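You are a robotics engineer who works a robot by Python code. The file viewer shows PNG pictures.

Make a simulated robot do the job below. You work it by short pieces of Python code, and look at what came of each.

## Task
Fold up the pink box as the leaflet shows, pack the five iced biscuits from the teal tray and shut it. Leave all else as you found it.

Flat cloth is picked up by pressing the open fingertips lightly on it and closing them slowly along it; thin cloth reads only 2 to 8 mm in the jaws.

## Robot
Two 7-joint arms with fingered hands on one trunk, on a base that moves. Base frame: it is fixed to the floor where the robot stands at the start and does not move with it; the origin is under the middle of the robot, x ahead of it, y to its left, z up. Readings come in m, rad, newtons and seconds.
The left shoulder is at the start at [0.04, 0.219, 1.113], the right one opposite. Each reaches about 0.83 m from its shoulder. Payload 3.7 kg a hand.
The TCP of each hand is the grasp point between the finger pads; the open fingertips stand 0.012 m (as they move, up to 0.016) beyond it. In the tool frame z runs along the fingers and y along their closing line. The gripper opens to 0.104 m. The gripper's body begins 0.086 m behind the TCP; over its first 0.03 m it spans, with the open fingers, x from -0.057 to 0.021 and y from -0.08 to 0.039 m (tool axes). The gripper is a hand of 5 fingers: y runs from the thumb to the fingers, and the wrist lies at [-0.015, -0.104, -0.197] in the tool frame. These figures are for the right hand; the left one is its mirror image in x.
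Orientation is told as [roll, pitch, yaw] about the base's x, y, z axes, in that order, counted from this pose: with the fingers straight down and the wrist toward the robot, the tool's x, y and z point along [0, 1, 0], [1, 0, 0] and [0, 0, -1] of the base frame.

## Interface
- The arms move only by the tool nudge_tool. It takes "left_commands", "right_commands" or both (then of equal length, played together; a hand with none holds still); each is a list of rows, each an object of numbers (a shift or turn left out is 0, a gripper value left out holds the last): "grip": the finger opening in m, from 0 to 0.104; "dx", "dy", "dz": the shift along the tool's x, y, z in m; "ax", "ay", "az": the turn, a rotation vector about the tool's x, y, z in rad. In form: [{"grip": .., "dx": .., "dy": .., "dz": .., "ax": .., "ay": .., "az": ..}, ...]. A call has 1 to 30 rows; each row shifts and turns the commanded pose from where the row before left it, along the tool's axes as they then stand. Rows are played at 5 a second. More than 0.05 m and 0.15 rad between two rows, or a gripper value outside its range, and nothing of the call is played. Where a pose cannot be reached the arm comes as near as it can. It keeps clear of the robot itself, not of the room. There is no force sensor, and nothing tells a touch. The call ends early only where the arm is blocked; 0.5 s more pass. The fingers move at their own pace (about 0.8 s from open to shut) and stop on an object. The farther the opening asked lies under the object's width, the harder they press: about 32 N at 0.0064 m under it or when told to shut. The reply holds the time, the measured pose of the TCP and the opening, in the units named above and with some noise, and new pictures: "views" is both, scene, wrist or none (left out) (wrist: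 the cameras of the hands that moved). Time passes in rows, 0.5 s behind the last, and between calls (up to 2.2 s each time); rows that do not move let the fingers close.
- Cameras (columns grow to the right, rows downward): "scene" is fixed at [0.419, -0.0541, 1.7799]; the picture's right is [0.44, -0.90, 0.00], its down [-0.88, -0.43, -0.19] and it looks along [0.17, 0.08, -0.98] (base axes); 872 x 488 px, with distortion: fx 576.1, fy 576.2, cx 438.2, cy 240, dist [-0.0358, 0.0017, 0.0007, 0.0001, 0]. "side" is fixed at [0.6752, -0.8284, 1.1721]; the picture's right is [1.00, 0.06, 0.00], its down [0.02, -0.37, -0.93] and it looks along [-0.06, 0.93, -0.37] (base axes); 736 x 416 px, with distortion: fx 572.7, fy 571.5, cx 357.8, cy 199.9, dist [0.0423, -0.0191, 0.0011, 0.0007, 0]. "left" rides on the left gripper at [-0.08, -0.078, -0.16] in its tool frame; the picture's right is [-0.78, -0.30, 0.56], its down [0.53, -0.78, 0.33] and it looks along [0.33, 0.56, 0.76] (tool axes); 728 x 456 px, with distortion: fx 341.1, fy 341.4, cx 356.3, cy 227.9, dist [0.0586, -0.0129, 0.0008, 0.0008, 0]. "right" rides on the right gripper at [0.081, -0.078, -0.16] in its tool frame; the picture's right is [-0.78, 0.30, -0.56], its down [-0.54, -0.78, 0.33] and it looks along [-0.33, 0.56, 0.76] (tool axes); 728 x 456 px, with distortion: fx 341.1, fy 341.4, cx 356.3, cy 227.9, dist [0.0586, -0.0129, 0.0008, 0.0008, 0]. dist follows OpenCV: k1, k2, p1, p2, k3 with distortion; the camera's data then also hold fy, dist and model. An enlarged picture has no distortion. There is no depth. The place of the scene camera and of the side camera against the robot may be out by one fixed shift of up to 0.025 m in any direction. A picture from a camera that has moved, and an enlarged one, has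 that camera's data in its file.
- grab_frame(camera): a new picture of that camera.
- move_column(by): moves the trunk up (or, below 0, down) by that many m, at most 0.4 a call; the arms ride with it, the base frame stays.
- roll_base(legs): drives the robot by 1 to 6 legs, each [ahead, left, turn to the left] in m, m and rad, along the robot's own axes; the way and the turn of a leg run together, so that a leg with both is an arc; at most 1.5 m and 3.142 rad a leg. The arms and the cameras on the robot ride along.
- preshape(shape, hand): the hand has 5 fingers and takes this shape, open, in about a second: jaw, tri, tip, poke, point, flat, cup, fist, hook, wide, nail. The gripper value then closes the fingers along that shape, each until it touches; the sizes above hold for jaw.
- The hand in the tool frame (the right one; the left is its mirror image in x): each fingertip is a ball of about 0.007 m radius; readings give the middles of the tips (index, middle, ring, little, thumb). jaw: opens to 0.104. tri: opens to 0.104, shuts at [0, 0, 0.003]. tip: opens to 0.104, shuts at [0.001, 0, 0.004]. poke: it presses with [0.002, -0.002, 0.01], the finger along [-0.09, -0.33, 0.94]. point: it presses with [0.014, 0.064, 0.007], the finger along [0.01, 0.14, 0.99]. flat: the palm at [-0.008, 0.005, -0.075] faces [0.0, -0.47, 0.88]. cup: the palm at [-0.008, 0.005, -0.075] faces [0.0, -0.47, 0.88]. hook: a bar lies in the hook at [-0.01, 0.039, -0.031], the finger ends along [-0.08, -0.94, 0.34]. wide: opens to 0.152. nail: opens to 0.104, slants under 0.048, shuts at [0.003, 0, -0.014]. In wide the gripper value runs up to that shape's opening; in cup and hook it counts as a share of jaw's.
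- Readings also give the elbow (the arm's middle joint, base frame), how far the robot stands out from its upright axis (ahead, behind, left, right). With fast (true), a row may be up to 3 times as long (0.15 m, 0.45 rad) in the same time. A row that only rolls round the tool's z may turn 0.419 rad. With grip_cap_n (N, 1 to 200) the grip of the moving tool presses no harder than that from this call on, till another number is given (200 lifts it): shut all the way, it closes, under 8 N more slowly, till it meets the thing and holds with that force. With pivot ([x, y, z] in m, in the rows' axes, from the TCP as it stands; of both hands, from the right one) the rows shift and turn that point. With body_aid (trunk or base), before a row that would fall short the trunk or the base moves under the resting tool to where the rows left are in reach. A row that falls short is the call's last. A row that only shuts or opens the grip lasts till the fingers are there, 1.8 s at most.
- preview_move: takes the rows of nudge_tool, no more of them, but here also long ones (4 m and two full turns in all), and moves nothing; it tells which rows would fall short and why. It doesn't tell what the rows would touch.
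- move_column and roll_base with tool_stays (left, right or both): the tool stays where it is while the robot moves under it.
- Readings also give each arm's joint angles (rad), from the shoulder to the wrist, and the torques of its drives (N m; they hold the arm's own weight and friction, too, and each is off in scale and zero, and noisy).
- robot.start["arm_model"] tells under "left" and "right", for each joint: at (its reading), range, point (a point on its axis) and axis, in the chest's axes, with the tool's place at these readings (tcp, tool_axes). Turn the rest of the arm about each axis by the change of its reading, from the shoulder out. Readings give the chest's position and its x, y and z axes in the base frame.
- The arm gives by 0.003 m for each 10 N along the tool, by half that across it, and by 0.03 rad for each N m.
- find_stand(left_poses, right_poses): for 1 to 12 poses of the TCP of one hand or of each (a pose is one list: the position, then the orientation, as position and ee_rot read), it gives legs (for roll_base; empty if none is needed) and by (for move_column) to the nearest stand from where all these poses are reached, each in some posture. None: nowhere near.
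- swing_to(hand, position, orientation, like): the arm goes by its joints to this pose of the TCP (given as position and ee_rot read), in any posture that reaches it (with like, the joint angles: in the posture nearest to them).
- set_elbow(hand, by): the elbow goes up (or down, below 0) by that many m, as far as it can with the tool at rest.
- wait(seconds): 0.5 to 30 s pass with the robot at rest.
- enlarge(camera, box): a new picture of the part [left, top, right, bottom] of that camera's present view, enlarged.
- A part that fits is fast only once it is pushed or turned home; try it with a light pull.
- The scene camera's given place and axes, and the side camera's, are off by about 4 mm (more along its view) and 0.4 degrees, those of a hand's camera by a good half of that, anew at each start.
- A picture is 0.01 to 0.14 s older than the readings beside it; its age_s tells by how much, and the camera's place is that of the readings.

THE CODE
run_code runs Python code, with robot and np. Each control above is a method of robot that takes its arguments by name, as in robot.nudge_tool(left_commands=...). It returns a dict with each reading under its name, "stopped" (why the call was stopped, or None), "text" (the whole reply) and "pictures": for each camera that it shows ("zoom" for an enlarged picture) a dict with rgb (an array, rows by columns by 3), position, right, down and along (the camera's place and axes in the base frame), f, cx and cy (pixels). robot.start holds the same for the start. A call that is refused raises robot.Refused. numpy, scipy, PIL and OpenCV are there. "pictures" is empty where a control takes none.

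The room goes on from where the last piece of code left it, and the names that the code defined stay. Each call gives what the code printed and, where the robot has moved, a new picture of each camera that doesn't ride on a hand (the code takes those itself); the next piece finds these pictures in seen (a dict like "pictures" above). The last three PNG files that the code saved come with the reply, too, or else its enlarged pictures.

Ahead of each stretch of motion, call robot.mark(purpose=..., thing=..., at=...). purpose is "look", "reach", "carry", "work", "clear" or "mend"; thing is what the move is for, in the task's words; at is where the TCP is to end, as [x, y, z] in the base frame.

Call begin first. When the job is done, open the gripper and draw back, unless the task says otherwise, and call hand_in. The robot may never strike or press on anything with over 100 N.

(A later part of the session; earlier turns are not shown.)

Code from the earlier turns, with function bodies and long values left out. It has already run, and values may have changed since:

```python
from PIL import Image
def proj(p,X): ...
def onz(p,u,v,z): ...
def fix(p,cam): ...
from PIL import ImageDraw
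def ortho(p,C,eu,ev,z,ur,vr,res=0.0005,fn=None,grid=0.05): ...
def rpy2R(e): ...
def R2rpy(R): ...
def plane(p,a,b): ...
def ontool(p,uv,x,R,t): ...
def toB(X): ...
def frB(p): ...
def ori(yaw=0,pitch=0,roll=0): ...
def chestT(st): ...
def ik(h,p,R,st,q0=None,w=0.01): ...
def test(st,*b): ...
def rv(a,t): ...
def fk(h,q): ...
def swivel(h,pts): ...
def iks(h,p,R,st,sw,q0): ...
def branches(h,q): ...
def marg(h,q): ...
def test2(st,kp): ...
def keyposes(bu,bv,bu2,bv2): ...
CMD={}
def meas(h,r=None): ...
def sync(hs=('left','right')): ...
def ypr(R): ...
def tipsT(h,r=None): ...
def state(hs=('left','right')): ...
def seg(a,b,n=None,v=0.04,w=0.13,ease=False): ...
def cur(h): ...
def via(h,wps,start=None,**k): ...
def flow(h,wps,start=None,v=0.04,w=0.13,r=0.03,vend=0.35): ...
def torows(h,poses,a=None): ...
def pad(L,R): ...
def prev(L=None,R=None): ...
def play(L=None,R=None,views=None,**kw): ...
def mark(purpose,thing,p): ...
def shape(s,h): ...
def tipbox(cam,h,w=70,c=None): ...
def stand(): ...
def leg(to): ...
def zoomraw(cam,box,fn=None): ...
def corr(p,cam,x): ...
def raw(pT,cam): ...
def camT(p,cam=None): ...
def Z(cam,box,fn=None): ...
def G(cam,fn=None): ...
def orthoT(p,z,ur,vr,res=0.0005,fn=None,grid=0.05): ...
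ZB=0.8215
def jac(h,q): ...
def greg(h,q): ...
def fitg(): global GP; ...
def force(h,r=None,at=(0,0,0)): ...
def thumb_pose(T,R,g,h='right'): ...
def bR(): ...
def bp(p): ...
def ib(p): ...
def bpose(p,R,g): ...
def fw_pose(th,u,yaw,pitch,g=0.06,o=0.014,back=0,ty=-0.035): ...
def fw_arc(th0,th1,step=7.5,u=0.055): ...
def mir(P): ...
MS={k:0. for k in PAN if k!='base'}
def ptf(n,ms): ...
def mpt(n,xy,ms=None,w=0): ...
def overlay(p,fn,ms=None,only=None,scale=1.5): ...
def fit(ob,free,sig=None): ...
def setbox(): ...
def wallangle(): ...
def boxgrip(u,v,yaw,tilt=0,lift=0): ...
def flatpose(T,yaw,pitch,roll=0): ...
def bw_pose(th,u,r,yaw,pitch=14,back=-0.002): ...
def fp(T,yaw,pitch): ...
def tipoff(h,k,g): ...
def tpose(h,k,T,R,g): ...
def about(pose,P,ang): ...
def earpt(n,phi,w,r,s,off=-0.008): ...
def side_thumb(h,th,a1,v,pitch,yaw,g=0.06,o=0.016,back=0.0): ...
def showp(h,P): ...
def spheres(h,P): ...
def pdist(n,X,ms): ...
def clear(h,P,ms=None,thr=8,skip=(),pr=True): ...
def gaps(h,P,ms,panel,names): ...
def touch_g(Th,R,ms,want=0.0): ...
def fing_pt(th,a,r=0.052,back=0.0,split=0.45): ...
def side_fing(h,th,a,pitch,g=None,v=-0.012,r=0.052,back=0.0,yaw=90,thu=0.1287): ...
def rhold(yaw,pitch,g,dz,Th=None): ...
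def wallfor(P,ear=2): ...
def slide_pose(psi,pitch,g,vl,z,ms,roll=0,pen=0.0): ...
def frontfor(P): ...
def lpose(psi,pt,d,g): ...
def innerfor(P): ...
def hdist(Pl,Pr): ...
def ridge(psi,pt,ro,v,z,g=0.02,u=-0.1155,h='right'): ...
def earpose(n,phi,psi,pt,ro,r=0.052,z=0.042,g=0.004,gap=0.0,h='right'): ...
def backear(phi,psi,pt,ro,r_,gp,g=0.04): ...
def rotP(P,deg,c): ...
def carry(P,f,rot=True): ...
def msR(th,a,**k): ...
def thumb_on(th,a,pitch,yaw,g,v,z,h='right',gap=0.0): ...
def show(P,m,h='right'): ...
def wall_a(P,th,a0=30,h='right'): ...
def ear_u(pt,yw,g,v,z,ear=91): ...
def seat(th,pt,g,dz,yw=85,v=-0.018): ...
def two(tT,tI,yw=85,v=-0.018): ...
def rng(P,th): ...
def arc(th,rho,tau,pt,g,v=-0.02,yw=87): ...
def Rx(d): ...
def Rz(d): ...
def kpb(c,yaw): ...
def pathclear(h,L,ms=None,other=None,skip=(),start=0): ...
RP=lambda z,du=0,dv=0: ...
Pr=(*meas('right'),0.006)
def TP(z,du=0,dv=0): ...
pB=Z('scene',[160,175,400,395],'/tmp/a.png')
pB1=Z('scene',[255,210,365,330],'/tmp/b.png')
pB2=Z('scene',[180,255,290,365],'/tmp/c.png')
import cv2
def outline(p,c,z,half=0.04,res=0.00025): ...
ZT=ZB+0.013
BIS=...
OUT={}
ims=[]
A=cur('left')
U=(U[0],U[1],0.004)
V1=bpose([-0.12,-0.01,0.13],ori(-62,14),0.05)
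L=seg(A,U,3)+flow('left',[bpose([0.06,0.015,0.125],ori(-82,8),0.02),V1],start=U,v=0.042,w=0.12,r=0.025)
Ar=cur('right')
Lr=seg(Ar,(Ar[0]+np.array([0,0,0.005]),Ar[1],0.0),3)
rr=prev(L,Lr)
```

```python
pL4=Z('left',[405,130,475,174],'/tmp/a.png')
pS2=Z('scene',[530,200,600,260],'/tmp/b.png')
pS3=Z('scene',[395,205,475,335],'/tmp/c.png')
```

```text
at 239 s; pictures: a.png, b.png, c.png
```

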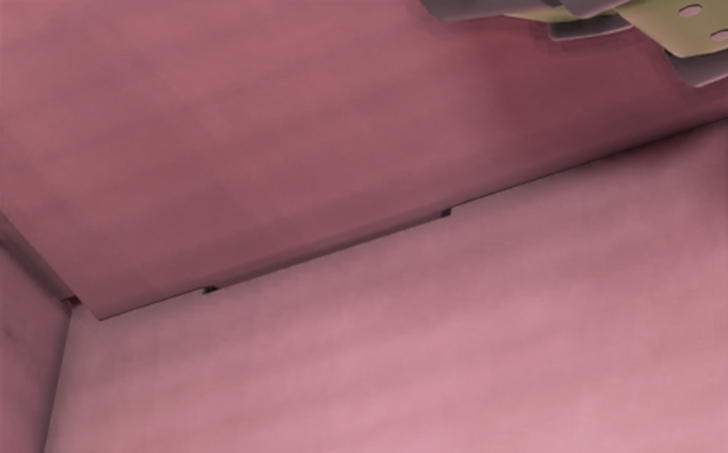

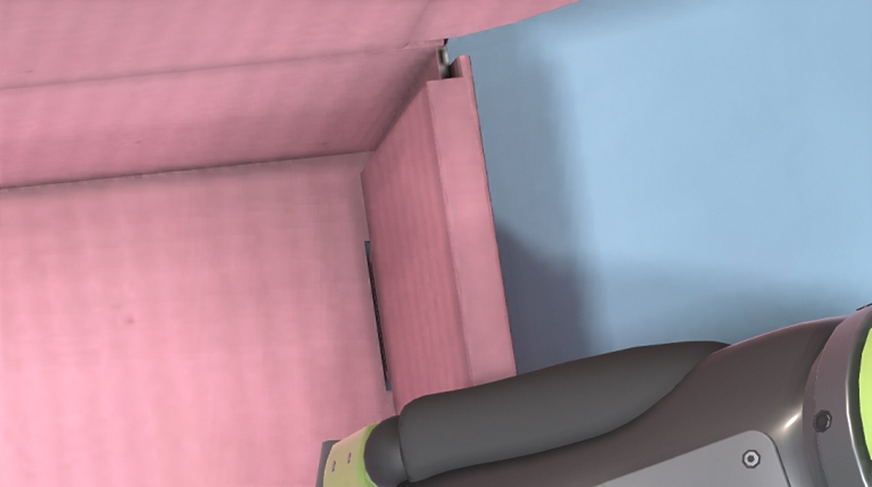

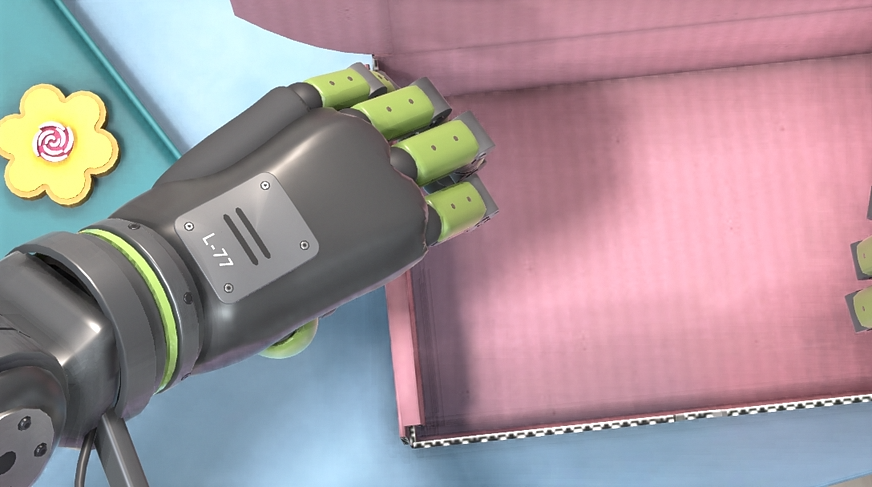

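```python
def R2(d): t=np.radians(d); return np.array([[np.cos(t),-np.sin(t)],[np.sin(t),np.cos(t)]])
def touch(C,x,sgn):
    dx=C[:,0]-x; k=np.abs(dx)<0.0069
    if not k.any(): return None,None
    y=sgn*C[k,1]+np.sqrt(0.007**2-dx[k]**2); i=y.argmax(); yc=y[i]
    # slope from neighbours
    return yc,None
def prof(C,x,sgn):
    y=[touch(C,x+d,sgn)[0] for d in (-0.0012,0,0.0012)]
    if None in y: return None,None
    return y[1],np.degrees(np.arctan((y[2]-y[0])/0.0024))
def grasp(k,psi,off):
    """left hand at yaw psi; off: thumb line to the right of the centroid. local x: right, y: toward the fingers"""
    C=OUT[k][1]@R2(psi)
    t,st=prof(C,off,-1); a,sa=prof(C,off+0.006,1); b,sb=prof(C,off-0.011,1)
    if None in (t,a,b): return None
    f=(a+b)/2; return dict(g=t+f-0.014,tcp=np.array([off,(f-t)/2]),st=st,sa=sa,sb=sb,dy=a-b)
GO={}
for k in OUT:
    good=[]
    for psi in range(-110,46,2):
        best=None
        for off in np.arange(-0.008,0.0121,0.001):
            G_=grasp(k,psi,off)
            if not G_: continue
            sc=abs(G_['st'])+abs(G_['sa']+G_['sb'])/2+abs(G_['dy'])*4000+0.25*max(abs(G_['sa']),abs(G_['sb']))+abs(off-0.0025)*600
            if best is None or sc<best[0]: best=(sc,psi,off,G_)
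        good.append(best)
    loc=[good[i] for i in range(1,len(good)-1) if good[i][0]==min(g[0] for g in good[max(0,i-7):i+8])]
    GO[k]=loc; print(k)
    for sc,psi,off,G_ in loc: print('   psi',psi,'score %.0f off %.3f g %.4f tcp %s slopes %.0f %.0f %.0f dy %.1f'%(sc,off,G_['g'],np.round(G_['tcp'],4),G_['st'],G_['sa'],G_['sb'],G_['dy']*1e3))
```

```text
yellow
   psi -90 score 15 off 0.010 g 0.0494 tcp [ 0.01   -0.0004] slopes -1 -26 29 dy 0.2
   psi -60 score 13 off 0.001 g 0.0544 tcp [ 0.001  -0.0011] slopes 4 -30 30 dy -0.0
   psi -26 score 13 off 0.000 g 0.0493 tcp [0.     0.0011] slopes -2 8 6 dy 0.1
   psi 0 score 9 off 0.001 g 0.0544 tcp [ 0.001 -0.001] slopes 0 -27 27 dy 0.3
   psi 26 score 15 off 0.009 g 0.0492 tcp [0.009  0.0003] slopes 4 -29 29 dy 0.1
blue
   psi -94 score 14 off 0.001 g 0.0543 tcp [ 0.001  -0.0011] slopes 3 -28 32 dy 0.1
   psi -60 score 11 off 0.000 g 0.0492 tcp [0.     0.0011] slopes -1 7 5 dy -0.1
   psi -32 score 11 off 0.002 g 0.0545 tcp [ 0.002  -0.0012] slopes -2 -26 29 dy -0.1
   psi -2 score 11 off 0.001 g 0.0492 tcp [0.001  0.0012] slopes -5 3 2 dy 0.6
   psi 24 score 12 off 0.001 g 0.0543 tcp [ 0.001  -0.0012] slopes 3 -31 30 dy -0.3
pink
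   psi -102 score 10 off 0.007 g 0.0556 tcp [ 0.007  -0.0006] slopes 1 -19 18 dy 0.4
   psi -54 score 7 off -0.005 g 0.0492 tcp [-0.005  -0.0037] slopes -1 3 -3 dy 0.4
   psi -14 score 30 off 0.002 g 0.0382 tcp [0.002  0.0047] slopes -6 -43 42 dy -3.0
   psi 34 score 5 off 0.005 g 0.0490 tcp [ 0.005  -0.0035] slopes 0 5 -1 dy -0.1
red
   psi -88 score 8 off 0.001 g 0.0472 tcp [ 0.001  -0.0046] slopes 0 17 -15 dy 0.5
   psi -66 score 22 off -0.008 g 0.0492 tcp [-0.008 -0.002] slopes -3 -27 21 dy -0.6
   psi -46 score 13 off -0.005 g 0.0471 tcp [-0.005   0.0024] slopes -1 -25 26 dy -0.2
   psi 0 score 11 off 0.007 g 0.0554 tcp [ 0.007  -0.0005] slopes 1 -21 20 dy 0.2
white
   psi -80 score 7 off 0.005 g 0.0490 tcp [ 0.005  -0.0035] slopes 2 3 -1 dy -0.5
   psi -38 score 14 off -0.004 g 0.0556 tcp [-0.004  -0.0014] slopes 2 -23 20 dy 0.1
   psi 12 score 12 off 0.009 g 0.0472 tcp [0.009 0.003] slopes -0 -28 27 dy -0.1
   psi 28 score 12 off 0.012 g 0.0494 tcp [ 0.012  -0.0004] slopes 0 -19 20 dy 0.3
at 239 s; pictures: none, as the robot has not moved
```

```python
zr=ZB+0.016; RIM=[[onz(pB,*a,zr)[:2],onz(pB,*b,zr)[:2]] for a,b in (((525,18),(668,200)),((490,14),(200,228)),((194,258),(338,460)),((368,464),(420,430)))]
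print(np.round(RIM,3))
from matplotlib.path import Path if False else None
```

```text
Traceback (most recent call last):
  File "code212", line 3
    from matplotlib.path import Path if False else None
                                     ^^
SyntaxError: invalid syntax
at 239 s; pictures: none, as the robot has not moved
```

```python
zr=ZB+0.016; RIM=[[onz(pB,*a,zr)[:2],onz(pB,*b,zr)[:2]] for a,b in (((525,18),(668,200)),((490,14),(200,228)),((194,258),(338,460)),((368,464),(420,430)))]
print(np.round(RIM,3))
def pickpose(k,psi,off,z=0.0135,dg=0.014):
    G_=grasp(k,psi,off); xy=OUT[k][0]+R2(psi)@G_['tcp']; return (np.array([*xy,ZB+z]),ori(psi,1.0),G_['g']+dg),G_
def lowpts(P,zmax):
    nm,X,r=spheres('left',P); k=X[:,2]-r<ZB+zmax; return X[k,:2],r[k]
def traycheck(P,others):
    X,r=lowpts(P,0.015); c=np.array([-0.535,0.04]); out=[]
    for a,b in RIM:
        n=np.array([-(b-a)[1],(b-a)[0]]); n/=np.linalg.norm(n); n*=np.sign(n@(c-a)); out.append((((X-a)@n)-r).min()-0.008)
    d={k:round(1e3*(np.linalg.norm(X[:,None]-(OUT[k][0]+OUT[k][1])[None],axis=2).min(1)-r).min()) for k in others}
    return round(min(out)*1e3),d
for k,psi,off in [('blue',-60,0.0005),('blue',-2,0.001),('yellow',34,0.001),('yellow',0,0.001),('yellow',-26,0),('pink',-54,-0.005),('red',-46,-0.005),('red',0,0.007),('white',-80,0.005),('white',12,0.009)]:
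    P,G_=pickpose(k,psi,off); print(k,psi,np.round(P[0],4),round(G_['g'],4),traycheck(P,[o for o in OUT if o!=k]))
```

```text
[[[-0.432  0.186]
  [-0.361  0.02 ]]

 [[-0.458  0.196]
  [-0.702  0.091]]

 [[-0.71   0.07 ]
  [-0.636 -0.101]]

 [[-0.616 -0.11 ]
  [-0.575 -0.096]]]
blue -60 [-0.5088  0.0902  0.835 ] 0.0495 (29, {'yellow': 10, 'pink': 40, 'red': 76, 'white': 69})
blue -2 [-0.5089  0.0913  0.835 ] 0.0492 (10, {'yellow': 46, 'pink': 15, 'red': 83, 'white': 97})
yellow 34 [-0.4331  0.0799  0.835 ] 0.0497 (19, {'blue': -2, 'pink': 73, 'red': 140, 'white': 138})
yellow 0 [-0.4324  0.0774  0.835 ] 0.0544 (4, {'blue': 26, 'pink': 64, 'red': 144, 'white': 162})
yellow -26 [-0.4329  0.0795  0.835 ] 0.0493 (-9, {'blue': 41, 'pink': 53, 'red': 130, 'white': 160})
pink -54 [-0.5277  0.0028  0.835 ] 0.0492 (51, {'yellow': 43, 'blue': 8, 'red': 9, 'white': 81})
red -46 [-0.5974 -0.0255  0.835 ] 0.0471 (13, {'yellow': 117, 'blue': 67, 'pink': 5, 'white': 33})
red 0 [-0.5887 -0.0313  0.835 ] 0.0554 (9, {'yellow': 127, 'blue': 70, 'pink': 26, 'white': 24})
white -80 [-0.6448  0.0567  0.835 ] 0.049 (0, {'yellow': 137, 'blue': 61, 'pink': 67, 'red': 53})
white 12 [-0.634  0.067  0.835] 0.0472 (-13, {'yellow': 164, 'blue': 92, 'pink': 72, 'red': 34})
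at 239 s; pictures: none, as the robot has not moved
```

```python
from scipy.optimize import differential_evolution, minimize
PLAN=[('blue',-60,0.0005),('pink',-54,-0.005),('red',-46,-0.005),('yellow',0,0.001),('white',-80,0.005)]
for k,psi,off in [('white',-38,-0.004)]:
    P,G_=pickpose(k,psi,off); print(k,psi,traycheck(P,[]))
LOC={}
for k,psi,off in PLAN:
    G_=grasp(k,psi,off); C=(OUT[k][1]@R2(psi)-G_['tcp'])[::12]
    nm,X,r=spheres('left',(np.array([0,0,0.0145]),ori(0,1),G_['g']+0.011)); LOC[k]=(C,-G_['tcp'],X,r)
def margins(x,detail=False):
    placed=[]; M=[]
    for i,(k,_,_) in enumerate(PLAN):
        u,v,ps=x[3*i:3*i+3]; Q=R2(ps); C,c,X,r=LOC[k]; Cw=C@Q.T+[u,v]; cw=Q@c+[u,v]; Xw=X[:,:2]@Q.T+[u,v]; z=X[:,2]
        up=np.maximum(0,z-0.073); dU=0.1125-np.abs(Xw[:,0]); dF=Xw[:,1]+0.0745
        f=lambda d:np.where(d>0,np.hypot(d,up),np.where(up>0,up,d))-r
        m={'hand-wall':min(f(dU).min(),f(dF).min(),(0.0745+0.07*z-Xw[:,1]-r).min()),'bisc-wall':min(0.107-np.abs(Cw[:,0]).max(),Cw[:,1].min()+0.068,0.074-Cw[:,1].max())}
        lo=z-r<0.015; lo2=z-r<0.025
        for j,(Cj,cj) in enumerate(placed):
            ins=np.linalg.norm(cw-cj)<0.04
            m['b%d'%j]=np.linalg.norm(Cw[:,None]-Cj[None],axis=2).min() if not ins else np.linalg.norm(cw-cj)-0.06
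            d=np.linalg.norm(Xw[lo][:,None]-Cj[None],axis=2).min(1)-r[lo]; dc=np.linalg.norm(Xw[lo]-cj,axis=1)
            m['f%d'%j]=min(np.where(dc<0.024,dc-0.035,d).min(),(np.linalg.norm(Xw[lo2]-cj,axis=1)-r[lo2]-0.012).min())
        placed.append((Cw,cw)); M.append(m)
    if detail: return M,placed
    a=np.array([v for m in M for v in m.values()])*1e3; return np.log(np.exp(-a/1.0).sum())+0.004*sum(abs(x[3*i+2]-9.6-PLAN[i][1]) for i in range(5))
import time; t0=time.time(); rng_=np.random.default_rng(0); sols=[]
while time.time()-t0<50:
    x0=np.array([[rng_.uniform(-0.08,0.08),rng_.uniform(-0.04,0.035),rng_.uniform(-100,15)] for _ in range(5)])
    if rng_.random()<0.8:
        S=[[(0.075,0.0),(0.01,0.03),(0.02,-0.035),(-0.055,0.025),(-0.055,-0.035)],[(0.065,0.035),(0.06,-0.035),(0,0.0),(-0.06,0.03),(-0.06,-0.035)],[(0.075,0.02),(0.04,-0.035),(0.005,0.025),(-0.035,-0.035),(-0.065,0.02)]][rng_.integers(3)]
        x0[:,:2]=np.array(S)[rng_.permutation(5) if rng_.random()<0.5 else np.arange(5)]
    sc=np.array([0.01,0.01,15]*5); s=minimize(lambda y:margins(y*sc),x0.ravel()/sc,method='L-BFGS-B',bounds=[(-10,10),(-6,6),(-100/15,20/15)]*5,options=dict(maxiter=40,eps=0.01)); sols.append((s.fun,s.x*sc))
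sols.sort(key=lambda s:s[0]); print(len(sols))
for f,x in sols[:4]:
    M,pl=margins(x,True); print(round(f,1),np.round(x.reshape(5,3),3).tolist(),[round(min(m.values())*1e3,1) for m in M])
```

```text
white -38 (-14, {})
10
-0.1 [[0.062, 0.015, -2.13], [0.053, -0.032, -89.836], [0.003, 0.003, -17.314], [-0.067, 0.009, -15.093], [-0.06, -0.041, -69.009]] [np.float64(6.4), np.float64(3.1), np.float64(2.9), np.float64(4.7), np.float64(2.1)]
0.8 [[0.074, -0.001, -27.553], [-0.066, -0.001, -23.393], [0.02, -0.02, -18.348], [-0.054, -0.04, -75.914], [-0.007, 0.013, -12.73]] [np.float64(3.0), np.float64(11.8), np.float64(2.6), np.float64(1.1), np.float64(2.9)]
2.8 [[0.02, -0.036, -82.461], [0.009, 0.008, -75.195], [-0.056, -0.034, -76.837], [-0.058, 0.015, -71.223], [0.075, 0.0, 7.936]] [np.float64(4.1), np.float64(1.0), np.float64(-0.5), np.float64(-0.2), np.float64(4.9)]
3.4 [[0.055, 0.026, -96.59], [0.011, -0.033, -45.25], [0.002, 0.018, -14.943], [-0.052, -0.02, -16.389], [-0.063, 0.019, -75.563]] [np.float64(-0.5), np.float64(-1.5), np.float64(-1.4), np.float64(1.2), np.float64(-1.8)]
at 239 s; pictures: none, as the robot has not moved
```

```python
from scipy.ndimage import distance_transform_edt, map_coordinates
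SDF={}
def mkloc(k,psi,off,dg=0.008):
    G_=grasp(k,psi,off); Cf=(OUT[k][1]@R2(psi)-G_['tcp']); C=Cf[::22]
    nm,X,r=spheres('left',(np.array([0,0,0.0145]),ori(0,1),G_['g']+dg)); keep=[i for i,n in enumerate(nm) if n not in('cam',)]; LOC[k]=(C,-G_['tcp'],X[keep],r[keep])
    m=np.zeros((401,401),np.uint8); cv2.fillPoly(m,[np.round(Cf*2000+200).astype(np.int32)],1); SDF[k]=(distance_transform_edt(1-m)-distance_transform_edt(m))/2000
for p_ in PLAN: mkloc(*p_)
def sdf(k,q):
    i=np.clip(np.round(q*2000+200).astype(int),0,400); return SDF[k][i[...,1],i[...,0]]
def batch(Xs,plan=None,fixed=(),detail=False):
    plan=plan or PLAN; N=len(Xs); Xs=Xs.reshape(N,-1,3); ms=[]; prevs=[(k,np.tile(np.array(x,float),(N,1))) for k,x in fixed]; names=[]
    def tr(P,x):
        c,s=np.cos(np.radians(x[:,2]))[:,None],np.sin(np.radians(x[:,2]))[:,None]; return np.stack([c*P[...,0]-s*P[...,1]+x[:,0:1],s*P[...,0]+c*P[...,1]+x[:,1:2]],-1)
    def inv(P,x):
        c,s=np.cos(np.radians(x[:,2]))[:,None],np.sin(np.radians(x[:,2]))[:,None]; a=P[...,0]-x[:,0:1]; b=P[...,1]-x[:,1:2]; return np.stack([c*a+s*b,-s*a+c*b],-1)
    for i,(k,_,_) in enumerate(plan):
        x=Xs[:,i]; C,c,X,r=LOC[k]; Cw=tr(C[None],x); Xw=tr(X[None,:,:2],x); z=X[:,2]; up=np.maximum(0,z-0.073)
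        f=lambda d:(np.where(d>0,np.hypot(d,up),np.where(up>0,up,d))-r).min(1)
        ms+=[f(0.1125-np.abs(Xw[...,0])),f(Xw[...,1]+0.0745),(0.0745+0.07*z-Xw[...,1]-r).min(1),0.108-np.abs(Cw[...,0]).max(1),Cw[...,1].min(1)+0.069,0.074-Cw[...,1].max(1)]; names+=[k+':'+s for s in ('hU','hF','hB','bU','bF','bB')]
        lo=z-r<0.015; lo2=z-r<0.025
        for kj,xj in prevs:
            ms.append(sdf(kj,inv(Cw,xj)).min(1)-0.001); q=inv(Xw,xj)
            ms.append(np.minimum((sdf(kj,q[:,lo])-r[lo]).min(1),(np.linalg.norm(q[:,lo2]-LOC[kj][1],axis=-1)-r[lo2]-0.012).min(1))); names+=[k+':b-'+kj,k+':f-'+kj]
        prevs.append((k,x))
    a=np.array(ms)*1e3
    if detail: return {n:round(float(v),1) for n,v in zip(names,a[:,0]) if v<9}
    mn=a.min(0); return -mn+0.7*np.log(np.exp(-(a-mn)/0.7).sum(0))
def search(plan,fixed=(),T=40,lo=-105,hi=30,seed=0):
    rg=np.random.default_rng(seed); n=len(plan); N=600; B0=np.tile([-0.09,-0.05,lo],n); B1=np.tile([0.09,0.05,hi],n); t0=time.time()
    cost=lambda X:batch(X,plan,fixed)+0.004*np.abs(X.reshape(len(X),n,3)[:,:,2]+50).sum(1)
    X=rg.uniform(B0,B1,(N,3*n)); F=cost(X); it=0
    while time.time()-t0<T:
        ph=(time.time()-t0)/T; sg=np.tile([0.01,0.01,14],n)*(10**rg.uniform(-1.4,0.3*(1-ph),(N,1)))
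        Y=X+rg.normal(size=X.shape)*sg*np.repeat(rg.random((N,n))<0.45,3,axis=1); Y=np.clip(Y,B0,B1); G2=cost(Y); ok=G2<F+1.5*(1-ph)**2*rg.exponential(size=N)*0.5; X[ok]=Y[ok]; F[ok]=G2[ok]; it+=1
        if it%60==0: o=np.argsort(F); X[o[-N//4:]]=X[o[:N//4]]; F[o[-N//4:]]=F[o[:N//4]]
    o=np.argsort(F); return X[o],F[o],it
for sd in (0,1):
    X,F,it=search(PLAN,T=25,seed=sd); print(it,round(F[0],1),np.round(X[0].reshape(-1,3),3).tolist()); print(batch(X[:1],detail=True))
```

```text
748 -5.5 [[-0.073, 0.005, -27.669], [-0.039, -0.034, -64.718], [-0.007, 0.016, 23.436], [0.042, -0.03, -58.513], [0.084, 0.012, 0.139]]
{'blue:hU': 8.1, 'blue:hB': 7.2, 'blue:bU': 8.0, 'pink:hF': 7.4, 'pink:bF': 7.8, 'pink:b-blue': 7.7, 'red:hB': 9.0, 'yellow:hF': 8.4, 'yellow:f-pink': 7.9, 'white:bU': 7.8, 'white:f-yellow': 8.6}
757 -5.0 [[-0.073, 0.005, -27.392], [-0.041, -0.034, -63.638], [-0.01, 0.016, 19.695], [0.038, -0.026, -51.568], [0.08, 0.014, 6.142]]
{'blue:hU': 8.4, 'blue:hB': 7.3, 'blue:bU': 8.6, 'pink:hF': 6.6, 'pink:bF': 7.9, 'pink:b-blue': 6.8, 'red:hB': 7.4, 'red:b-pink': 8.0, 'yellow:hF': 8.1, 'yellow:f-pink': 7.4, 'yellow:b-red': 7.3, 'white:hB': 8.3}
at 239 s; pictures: none, as the robot has not moved
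```

```python
X,F,it=search(PLAN,T=25,seed=0); PL=X[0].reshape(-1,3); print(np.round(PL,3).tolist(),F[0])
OFFL=np.array([0.002,-0.002,0.0])
def up(P,dz,g=None): return (P[0]+np.array([0,0,dz]),P[1],P[2] if g is None else g)
def cmdL(P): return (P[0]-OFFL,P[1],P[2])
PK,G_=pickpose(*PLAN[0]); H=up(cmdL(PK),0.04)
L=flow('left',[(np.array([-0.43,0.03,0.925]),ori(-64,5),H[2]),H],v=0.04,r=0.04)
Ar=cur('right'); A1=up(Ar,0.002,0.032)
Lr=[A1,A1]+flow('right',[up(A1,0.092),bpose([0.21,-0.055,0.14],ori(95,4),0.05)],start=A1,v=0.04,r=0.03)
print(len(L),len(Lr)); pathclear('left',L); pathclear('right',Lr); rr=prev(L,Lr)
if 'every row' in rr['text']:
    mark('reach','blue flower biscuit',PK[0])
    r=play(L,Lr); state()
    pL=G('left','/tmp/a.png'); pS=Z('scene',[340,100,720,360],'/tmp/b.png')
```

```text
[[0.037, -0.033, -68.405], [-0.047, -0.033, -64.03], [0.066, 0.014, 30.0], [-0.011, 0.016, -86.523], [-0.073, 0.004, -29.288]] -5.332472108151867
8 8
0:flapL/little1 30 | 1:flapL/little1 20 | 2:flapL/ring2 30 | 3:flapL/middle2 48 | 4:flapL/index2 67 | 5:flapL/index2 95 | 6:flapL/index2 117 | 7:flapL/index2 132
0:front/index2 5 | 1:front/index2 5 | 2:front/index2 6 | 3:innerR/indexTip 12 | 4:spineR/indexTip 35 | 5:spineR/middleTip 51 | 6:spineR/middleTip 67 | 7:spineR/middleTip 80
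every row is in reach
left fingertips at the last pose, as now bent (base frame): [[0.476, 0.229, 0.873], [0.481, 0.245, 0.873], [0.486, 0.26, 0.877], [0.494, 0.273, 0.889], [0.416, 0.255, 0.873]]
right fingertips at the last pose, as now bent (base frame): [[0.62, -0.283, 0.956], [0.635, -0.275, 0.958], [0.649, -0.267, 0.96], [0.661, -0.258, 0.973], [0.637, -0.296, 0.957]]
t 240.8 stopped None base [-0.2505 -0.5479] hd -15.6 chest z 1.2141
left p [-0.5068  0.0902  0.8757] ypr [-60.    0.9   0.2] dev mm [ 4.  -2.   0.7] deg 0.23 grip 0.0627 jaw
   q [1.295, 1.08, -1.632, 1.1, 2.201, -0.822, -1.082] tq [13.58, 4.15, 4.56, 0.85, 0.42, 0.49, 0.04] elb [-0.6673 -0.225   1.166 ]
   tips [[-5.7, 38.9, 4.2], [10.9, 38.5, 3.8], [28.0, 39.6, 0.4], [41.9, 42.2, -11.5], [0.3, -39.6, 3.6]]
right p [ 0.0138 -0.1234  0.9579] ypr [85.3  4.2  0. ] dev mm [ 1.5 -2.2 -3.6] deg 0.26 grip 0.0485 jaw
   q [0.986, 0.635, -0.829, 1.454, 1.71, -1.538, -1.114] tq [15.82, 1.78, 5.32, 2.96, 0.63, 0.25, 0.11] elb [ 0.2027 -0.3978  1.0797]
   tips [[5.8, 31.7, 4.2], [-10.5, 31.4, 3.6], [-27.4, 31.9, 0.3], [-42.7, 33.8, -11.4], [-0.4, -33.1, 2.7]]
at 241 s; pictures: scene, side, a.png, b.png
```

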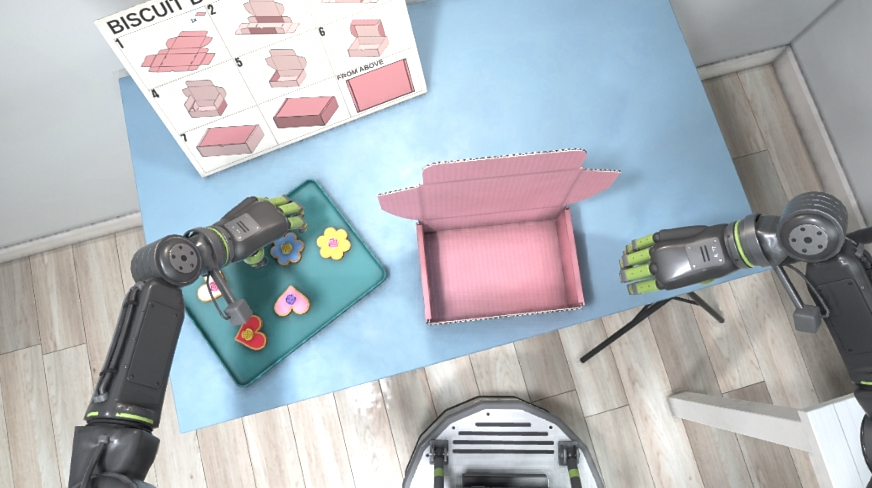

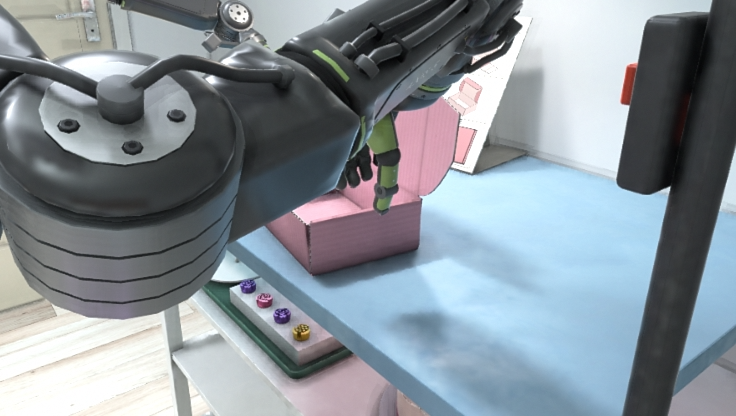

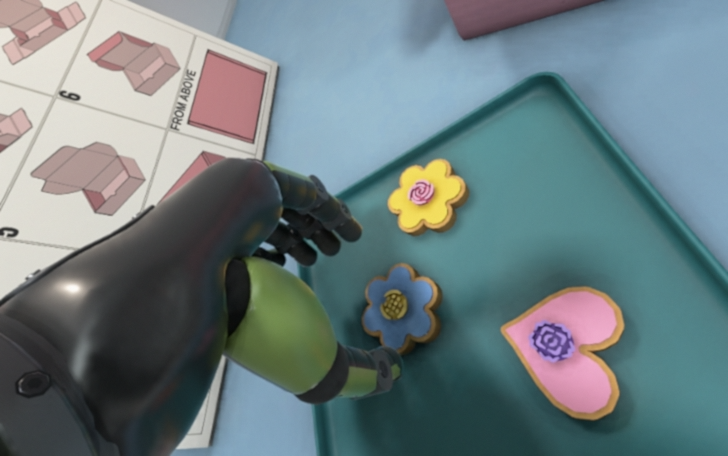

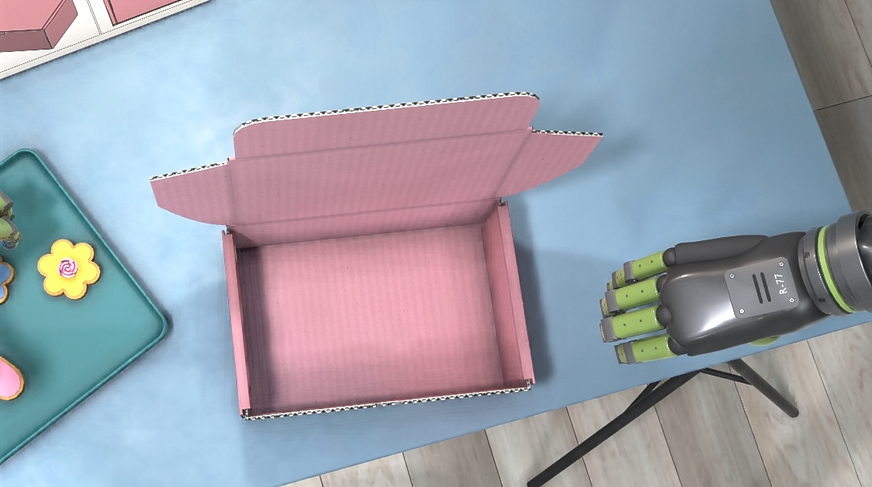

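```python
def bover(p,fn,keys,z=ZT,sh=(0,0),scale=1.5,outs=None):
    I=Image.fromarray(p['rgb']); I=I.resize((int(I.width*scale),int(I.height*scale)),Image.BICUBIC); d=ImageDraw.Draw(I); outs=outs or OUT
    for k in keys:
        C=outs[k][0]+outs[k][1][::6]+np.array(sh); X=np.c_[C,np.full(len(C),z)]; d.line([tuple((q+0.5)*scale) for q in proj(p,X)],fill=(0,255,0),width=1)
    I.save(fn)
pL2=Z('left',[330,140,660,430]); bover(pL2,'/tmp/a.png',['blue','yellow','pink'])
ob=[(pS,(603,135),'flapR',(169,267)),(pS,(150,181),'flapL',(-169,267)),(pS,(529,387),'front',(117,-145)),(pS,(244,417),'front',(-117,-145)),(pS,(224,230),'sideL',(-189,78)),(pS,(507,201),'sideR',(189,78)),(pS,(534,382),'sideR',(189,-78)),(pS,(240,411),'sideL',(-189,-78))]
MS.update(spineR=90,innerR=90,sideR=90)
fit(ob,['u','v','yaw','front','back']); setbox(); overlay(pS,'/tmp/b.png')
```

```text
{'u': -185.6, 'v': -31.3, 'yaw': -9.4, 'front': 85.9, 'back': 85.5} res mm [0.8 0.3 0.4 1.3 1.8 1.9 2.  2.3]
at 241 s; pictures: a.png, b.png
```

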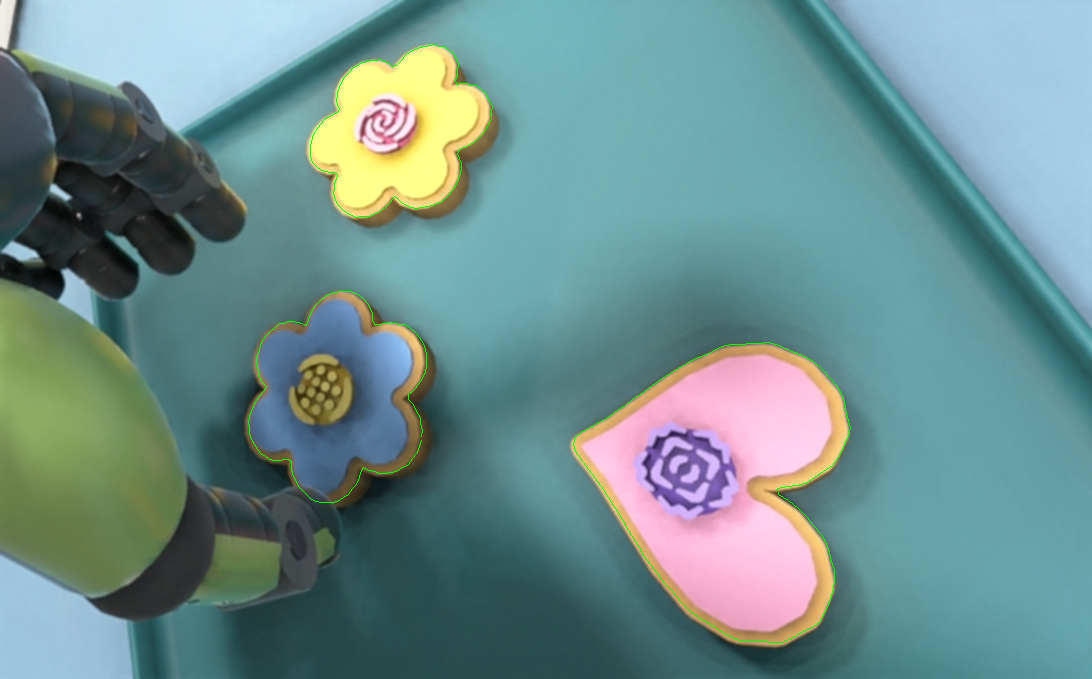

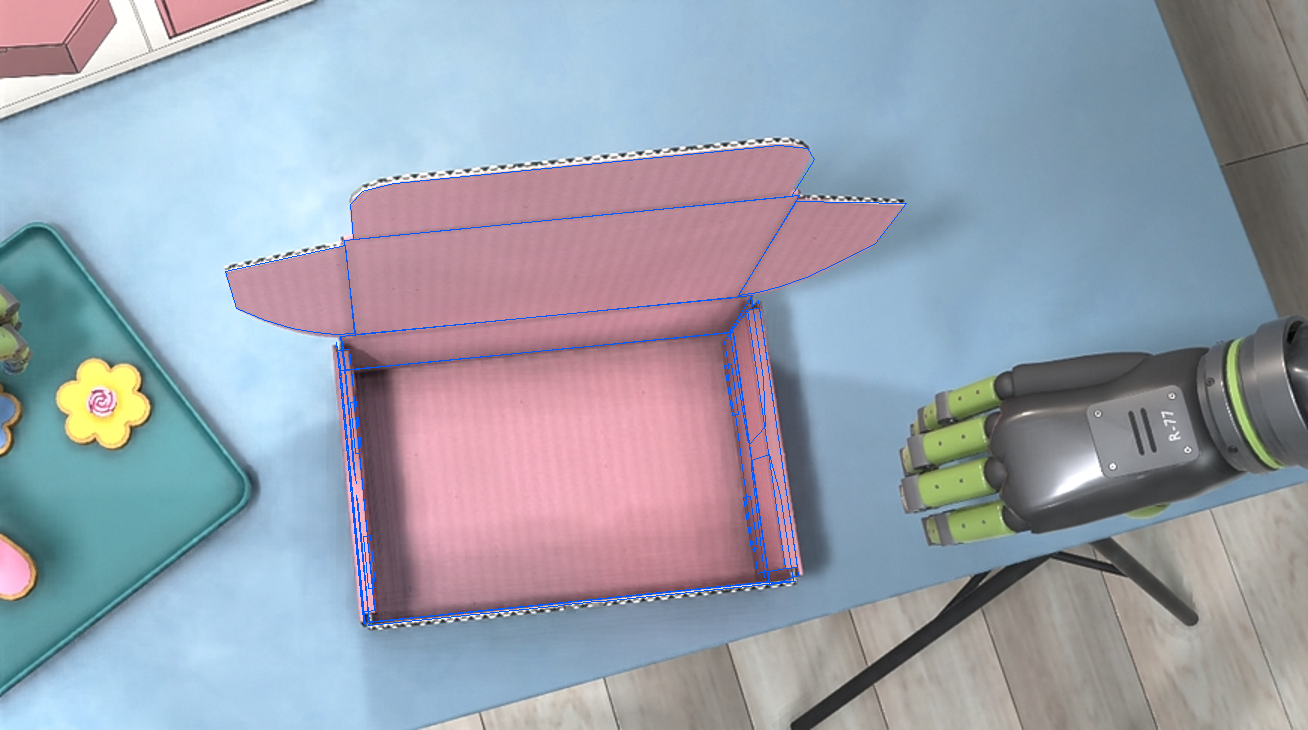

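```python
PL=np.array([[-0.073,0.005,-27.7],[-0.039,-0.034,-64.7],[-0.007,0.016,23.4],[0.042,-0.03,-58.5],[0.084,0.012,0.1]])
OFFL=np.array([0.0035,-0.002,0.0])
P=cmdL(PK); L=seg(cur('left'),P,3,ease=True)+[(P[0],P[1],G_['g']-0.009)]
r=play(L,None,grip_cap_n=5); state(); print(force('left'))
print(np.round((tipsT('left')-[*OUT['blue'][0],ZB])*1e3,1))
pL2=Z('left',[280,190,480,390],'/tmp/a.png')
```

```text
t 243.1 stopped None base [-0.2505 -0.5479] hd -15.6 chest z 1.2141
left p [-0.509   0.0909  0.8362] ypr [-60.    0.7   0.1] dev mm [ 3.3 -1.4  1.2] deg 0.34 grip 0.0478 jaw
   q [1.19, 1.028, -1.59, 1.014, 2.244, -0.787, -1.173] tq [11.73, 4.98, 4.01, 1.05, 0.54, 0.37, -0.03] elb [-0.6577 -0.2177  1.1495]
   tips [[-6.0, 31.4, 4.4], [11.0, 31.6, 3.3], [26.5, 27.0, -0.7], [42.7, 29.4, -12.3], [0.1, -31.3, 2.7]]
right p [ 0.0139 -0.1235  0.9581] ypr [85.3  4.2  0.1] dev mm [ 1.6 -2.2 -3.4] deg 0.28 grip 0.0485 jaw
   q [0.986, 0.635, -0.829, 1.452, 1.709, -1.538, -1.114] tq [15.08, 1.81, 5.6, 3.38, 0.71, 0.32, 0.08] elb [ 0.1994 -0.3977  1.0788]
   tips [[5.8, 31.7, 4.2], [-10.5, 31.4, 3.6], [-27.4, 31.9, 0.3], [-42.7, 33.8, -11.4], [-0.4, -33.1, 2.7]]
[-0.9 -0.5  2.5]
[[ 31.1  11.2  10.7]
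 [ 22.8  26.1  11.8]
 [ 11.1  37.2  15.8]
 [  4.9  52.3  27.4]
 [-26.2 -14.8  11.6]]
at 243 s; pictures: scene, side, a.png
```

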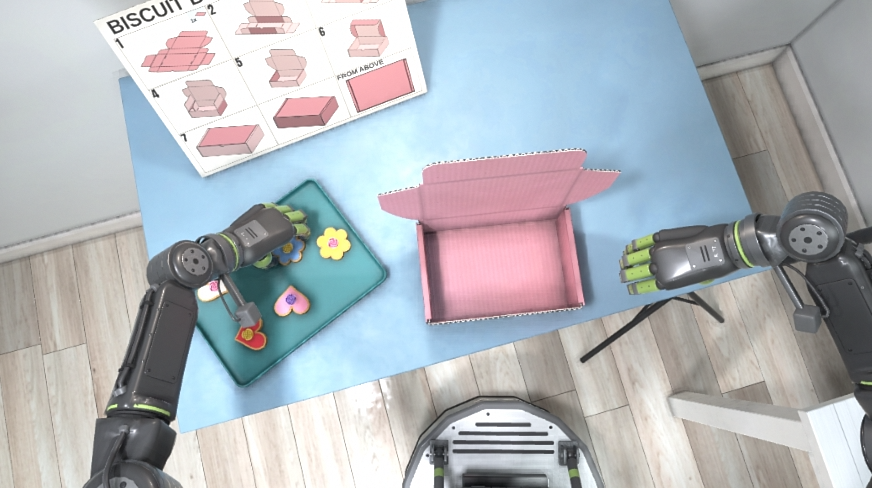

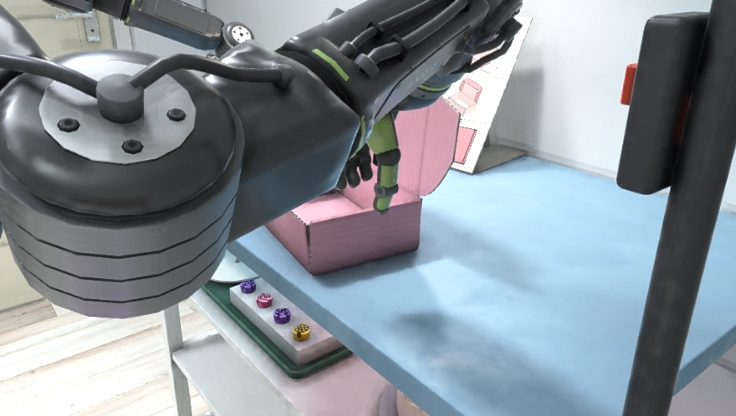

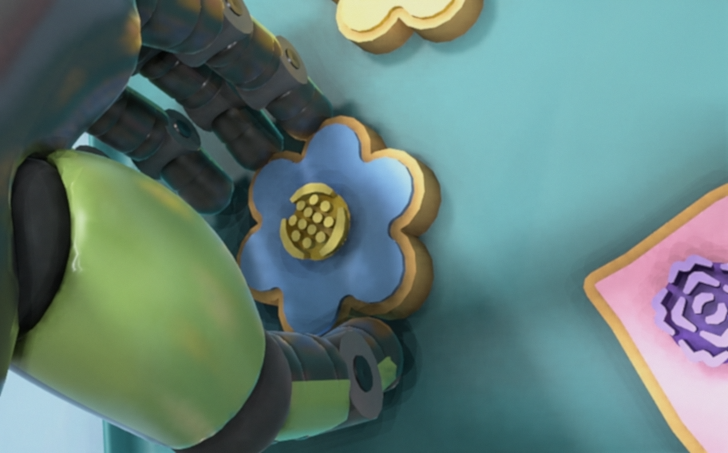

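```python
def placepose(i,z,g): u,v,ps=PL[i]; return bpose([u,v,z],ori(ps,1.0),g)
def carry(i,g):
    A=cur('left'); Hh=cmdL(placepose(i,0.10,g)); mid=bpose([-0.20,min(PL[i][1],-0.005)-0.008,0.108],ori(0),g)
    R=seg(A,Hh,2)[0][1]
    return [up(A,0.008)]+flow('left',[up(A,0.07),(mid[0],R,g),up(Hh,0.006),Hh],start=up(A,0.008),v=0.042,w=0.13,r=0.035)
g=G_['g']-0.009; L=carry(0,g); print(len(L)); pathclear('left',L); rr=prev(L,None)
if 'every row' in rr['text']:
    mark('carry','blue flower biscuit',placepose(0,0.0145,g)[0])
    r=play(L,None); state(); print(force('left'))
    pL=G('left','/tmp/a.png')
```

```text
11
0:flapL/palm 141 | 1:flapL/palm 138 | 2:flapL/index2 118 | 3:flapL/index2 87 | 4:flapL/index2 62 | 5:flapL/middle2 50 | 6:flapL/ring2 40 | 7:spineL/indexTip 28 | 8:flapL/little2 23 | 9:flapL/little2 20 | 10:lid/little2 17
every row is in reach
left fingertips at the last pose, as now bent (base frame): [[0.566, -0.017, 0.919], [0.565, 0.0, 0.919], [0.558, 0.016, 0.923], [0.559, 0.031, 0.935], [0.503, -0.015, 0.919]]
t 246.4 stopped None base [-0.2505 -0.5479] hd -15.6 chest z 1.216
left p [-0.2579 -0.0148  0.9223] ypr [-37.2   1.2   0.1] dev mm [ 2.4 -2.4  0.8] deg 0.27 grip 0.048 jaw
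   q [1.494, 0.846, -1.789, 1.904, 0.873, -0.867, 0.969] tq [13.72, 1.16, 5.53, 1.59, -0.48, 0.58, -0.05] elb [-0.6103 -0.1733  1.1936]
   tips [[-6.0, 31.4, 4.4], [11.0, 31.6, 3.3], [27.1, 26.0, 0.1], [43.3, 27.4, -11.5], [0.1, -31.3, 2.7]]
right p [ 0.015  -0.1236  0.9587] ypr [85.3  4.2  0. ] dev mm [ 2.7 -2.4 -2.8] deg 0.26 grip 0.0485 jaw
   q [0.986, 0.635, -0.829, 1.454, 1.709, -1.538, -1.112] tq [15.17, 1.64, 5.64, 3.3, 0.74, 0.36, 0.07] elb [ 0.2022 -0.3972  1.081 ]
   tips [[5.8, 31.7, 4.2], [-10.5, 31.4, 3.6], [-27.4, 31.9, 0.3], [-42.7, 33.8, -11.4], [-0.4, -33.1, 2.7]]
[0.1 0.3 0.1]
at 246 s; pictures: scene, side, a.png
```

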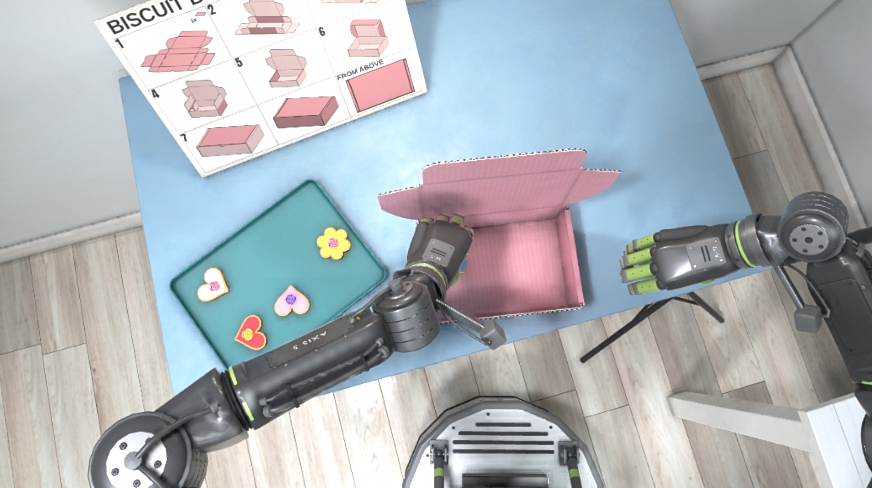

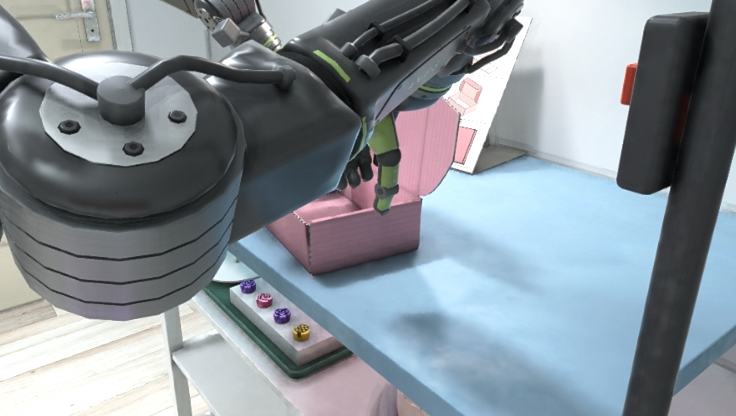

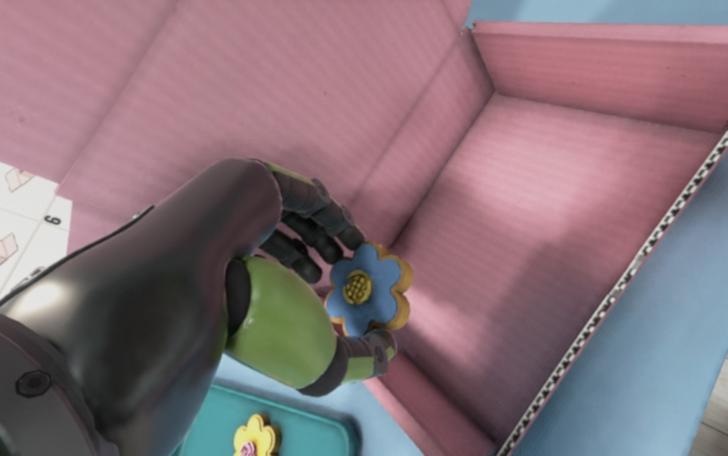

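```python
def devL(): return meas('left')[0]-CMD['left'][0]
def setdown(i,g,gopen,off):
    P=placepose(i,0.0137,g); P=(P[0]-off,P[1],g); A=cur('left')
    L=seg(A,up(P,0.012),3,ease=False)+seg(up(P,0.012),P,2,ease=True)
    play(L,None); F=force('left'); d=devL(); print('down: force',F,'dev',np.round(d*1e3,1),'box',np.round(ib(meas('left')[0])*1e3,1))
    if F[2]>7 or d[2]>0.005: return False
    play([(P[0],P[1],gopen)],None); return True
def tonext(j,via_v=-0.005):
    PK,G2=pickpose(*PLAN[j]); H=up((PK[0]-np.array([0.0035,-0.002,0]),PK[1],PK[2]),0.035); A=cur('left'); R=seg(A,H,2)[0][1]
    mid=bpose([-0.20,min(ib(A[0])[1],via_v)-0.008,0.108],ori(0),0)
    L=[up(A,0.012)]+flow('left',[up(A,0.095),(mid[0],R,H[2]),up(H,0.035),H],start=up(A,0.012),v=0.042,w=0.13,r=0.03)
    return PK,G2,L
off=np.array([0.0024,-0.0022,0])
if setdown(0,g,G_['g']+0.008,off):
    pL=G('left','/tmp/a.png')
    PK,G_,L=tonext(1); pathclear('left',L); rr=prev(L,None)
    if 'every row' in rr['text']:
        mark('reach','pink heart biscuit',PK[0]); r=play(L,None); state()
        pL2=G('left'); bover(pL2,'/tmp/b.png',['pink','red','yellow']); pS=Z('scene',[400,190,610,340],'/tmp/c.png')
```

```text
down: force [-0.2 -0.2  0.4] dev [ 2.4 -2.   0.6] box [-73.    5.2  14.3]
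0:back/little1 6 | 1:lid/little1 8 | 2:lid/little1 11 | 3:flapL/little1 16 | 4:flapL/little1 21 | 5:flapL/little1 32 | 6:flapL/middle2 53 | 7:flapL/index2 77 | 8:flapL/index2 106 | 9:flapL/index2 137 | 10:flapL/index2 155 | 11:flapL/index2 159
every row is in reach
left fingertips at the last pose, as now bent (base frame): [[0.402, 0.189, 0.868], [0.406, 0.205, 0.868], [0.409, 0.222, 0.872], [0.414, 0.236, 0.884], [0.333, 0.211, 0.868]]
t 252.3 stopped None base [-0.2505 -0.5479] hd -15.6 chest z 1.2139
left p [-0.5278  0.0036  0.8706] ypr [-53.8   0.7  -0.1] dev mm [ 3.4 -1.2  0.6] deg 0.37 grip 0.0631 jaw
   q [1.342, 1.382, -1.778, 1.573, 2.028, -0.592, -0.805] tq [9.6, 3.8, 5.11, 1.13, 0.22, 0.68, 0.04] elb [-0.7287 -0.2972  1.1927]
   tips [[-5.9, 37.8, 4.4], [10.6, 38.9, 3.5], [28.1, 39.4, 0.5], [41.5, 34.4, -9.3], [0.5, -39.4, 3.1]]
right p [ 0.0134 -0.1234  0.9587] ypr [85.3  4.2  0.1] dev mm [ 1.1 -2.2 -2.8] deg 0.28 grip 0.0485 jaw
   q [0.988, 0.634, -0.829, 1.452, 1.71, -1.539, -1.114] tq [15.31, 1.88, 5.61, 3.17, 0.73, 0.33, 0.06] elb [ 0.1999 -0.3953  1.0801]
   tips [[5.8, 31.7, 4.2], [-10.5, 31.4, 3.6], [-27.4, 31.9, 0.3], [-42.7, 33.8, -11.4], [-0.4, -33.1, 2.7]]
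at 252 s; pictures: scene, side, a.png, b.png, c.png
```

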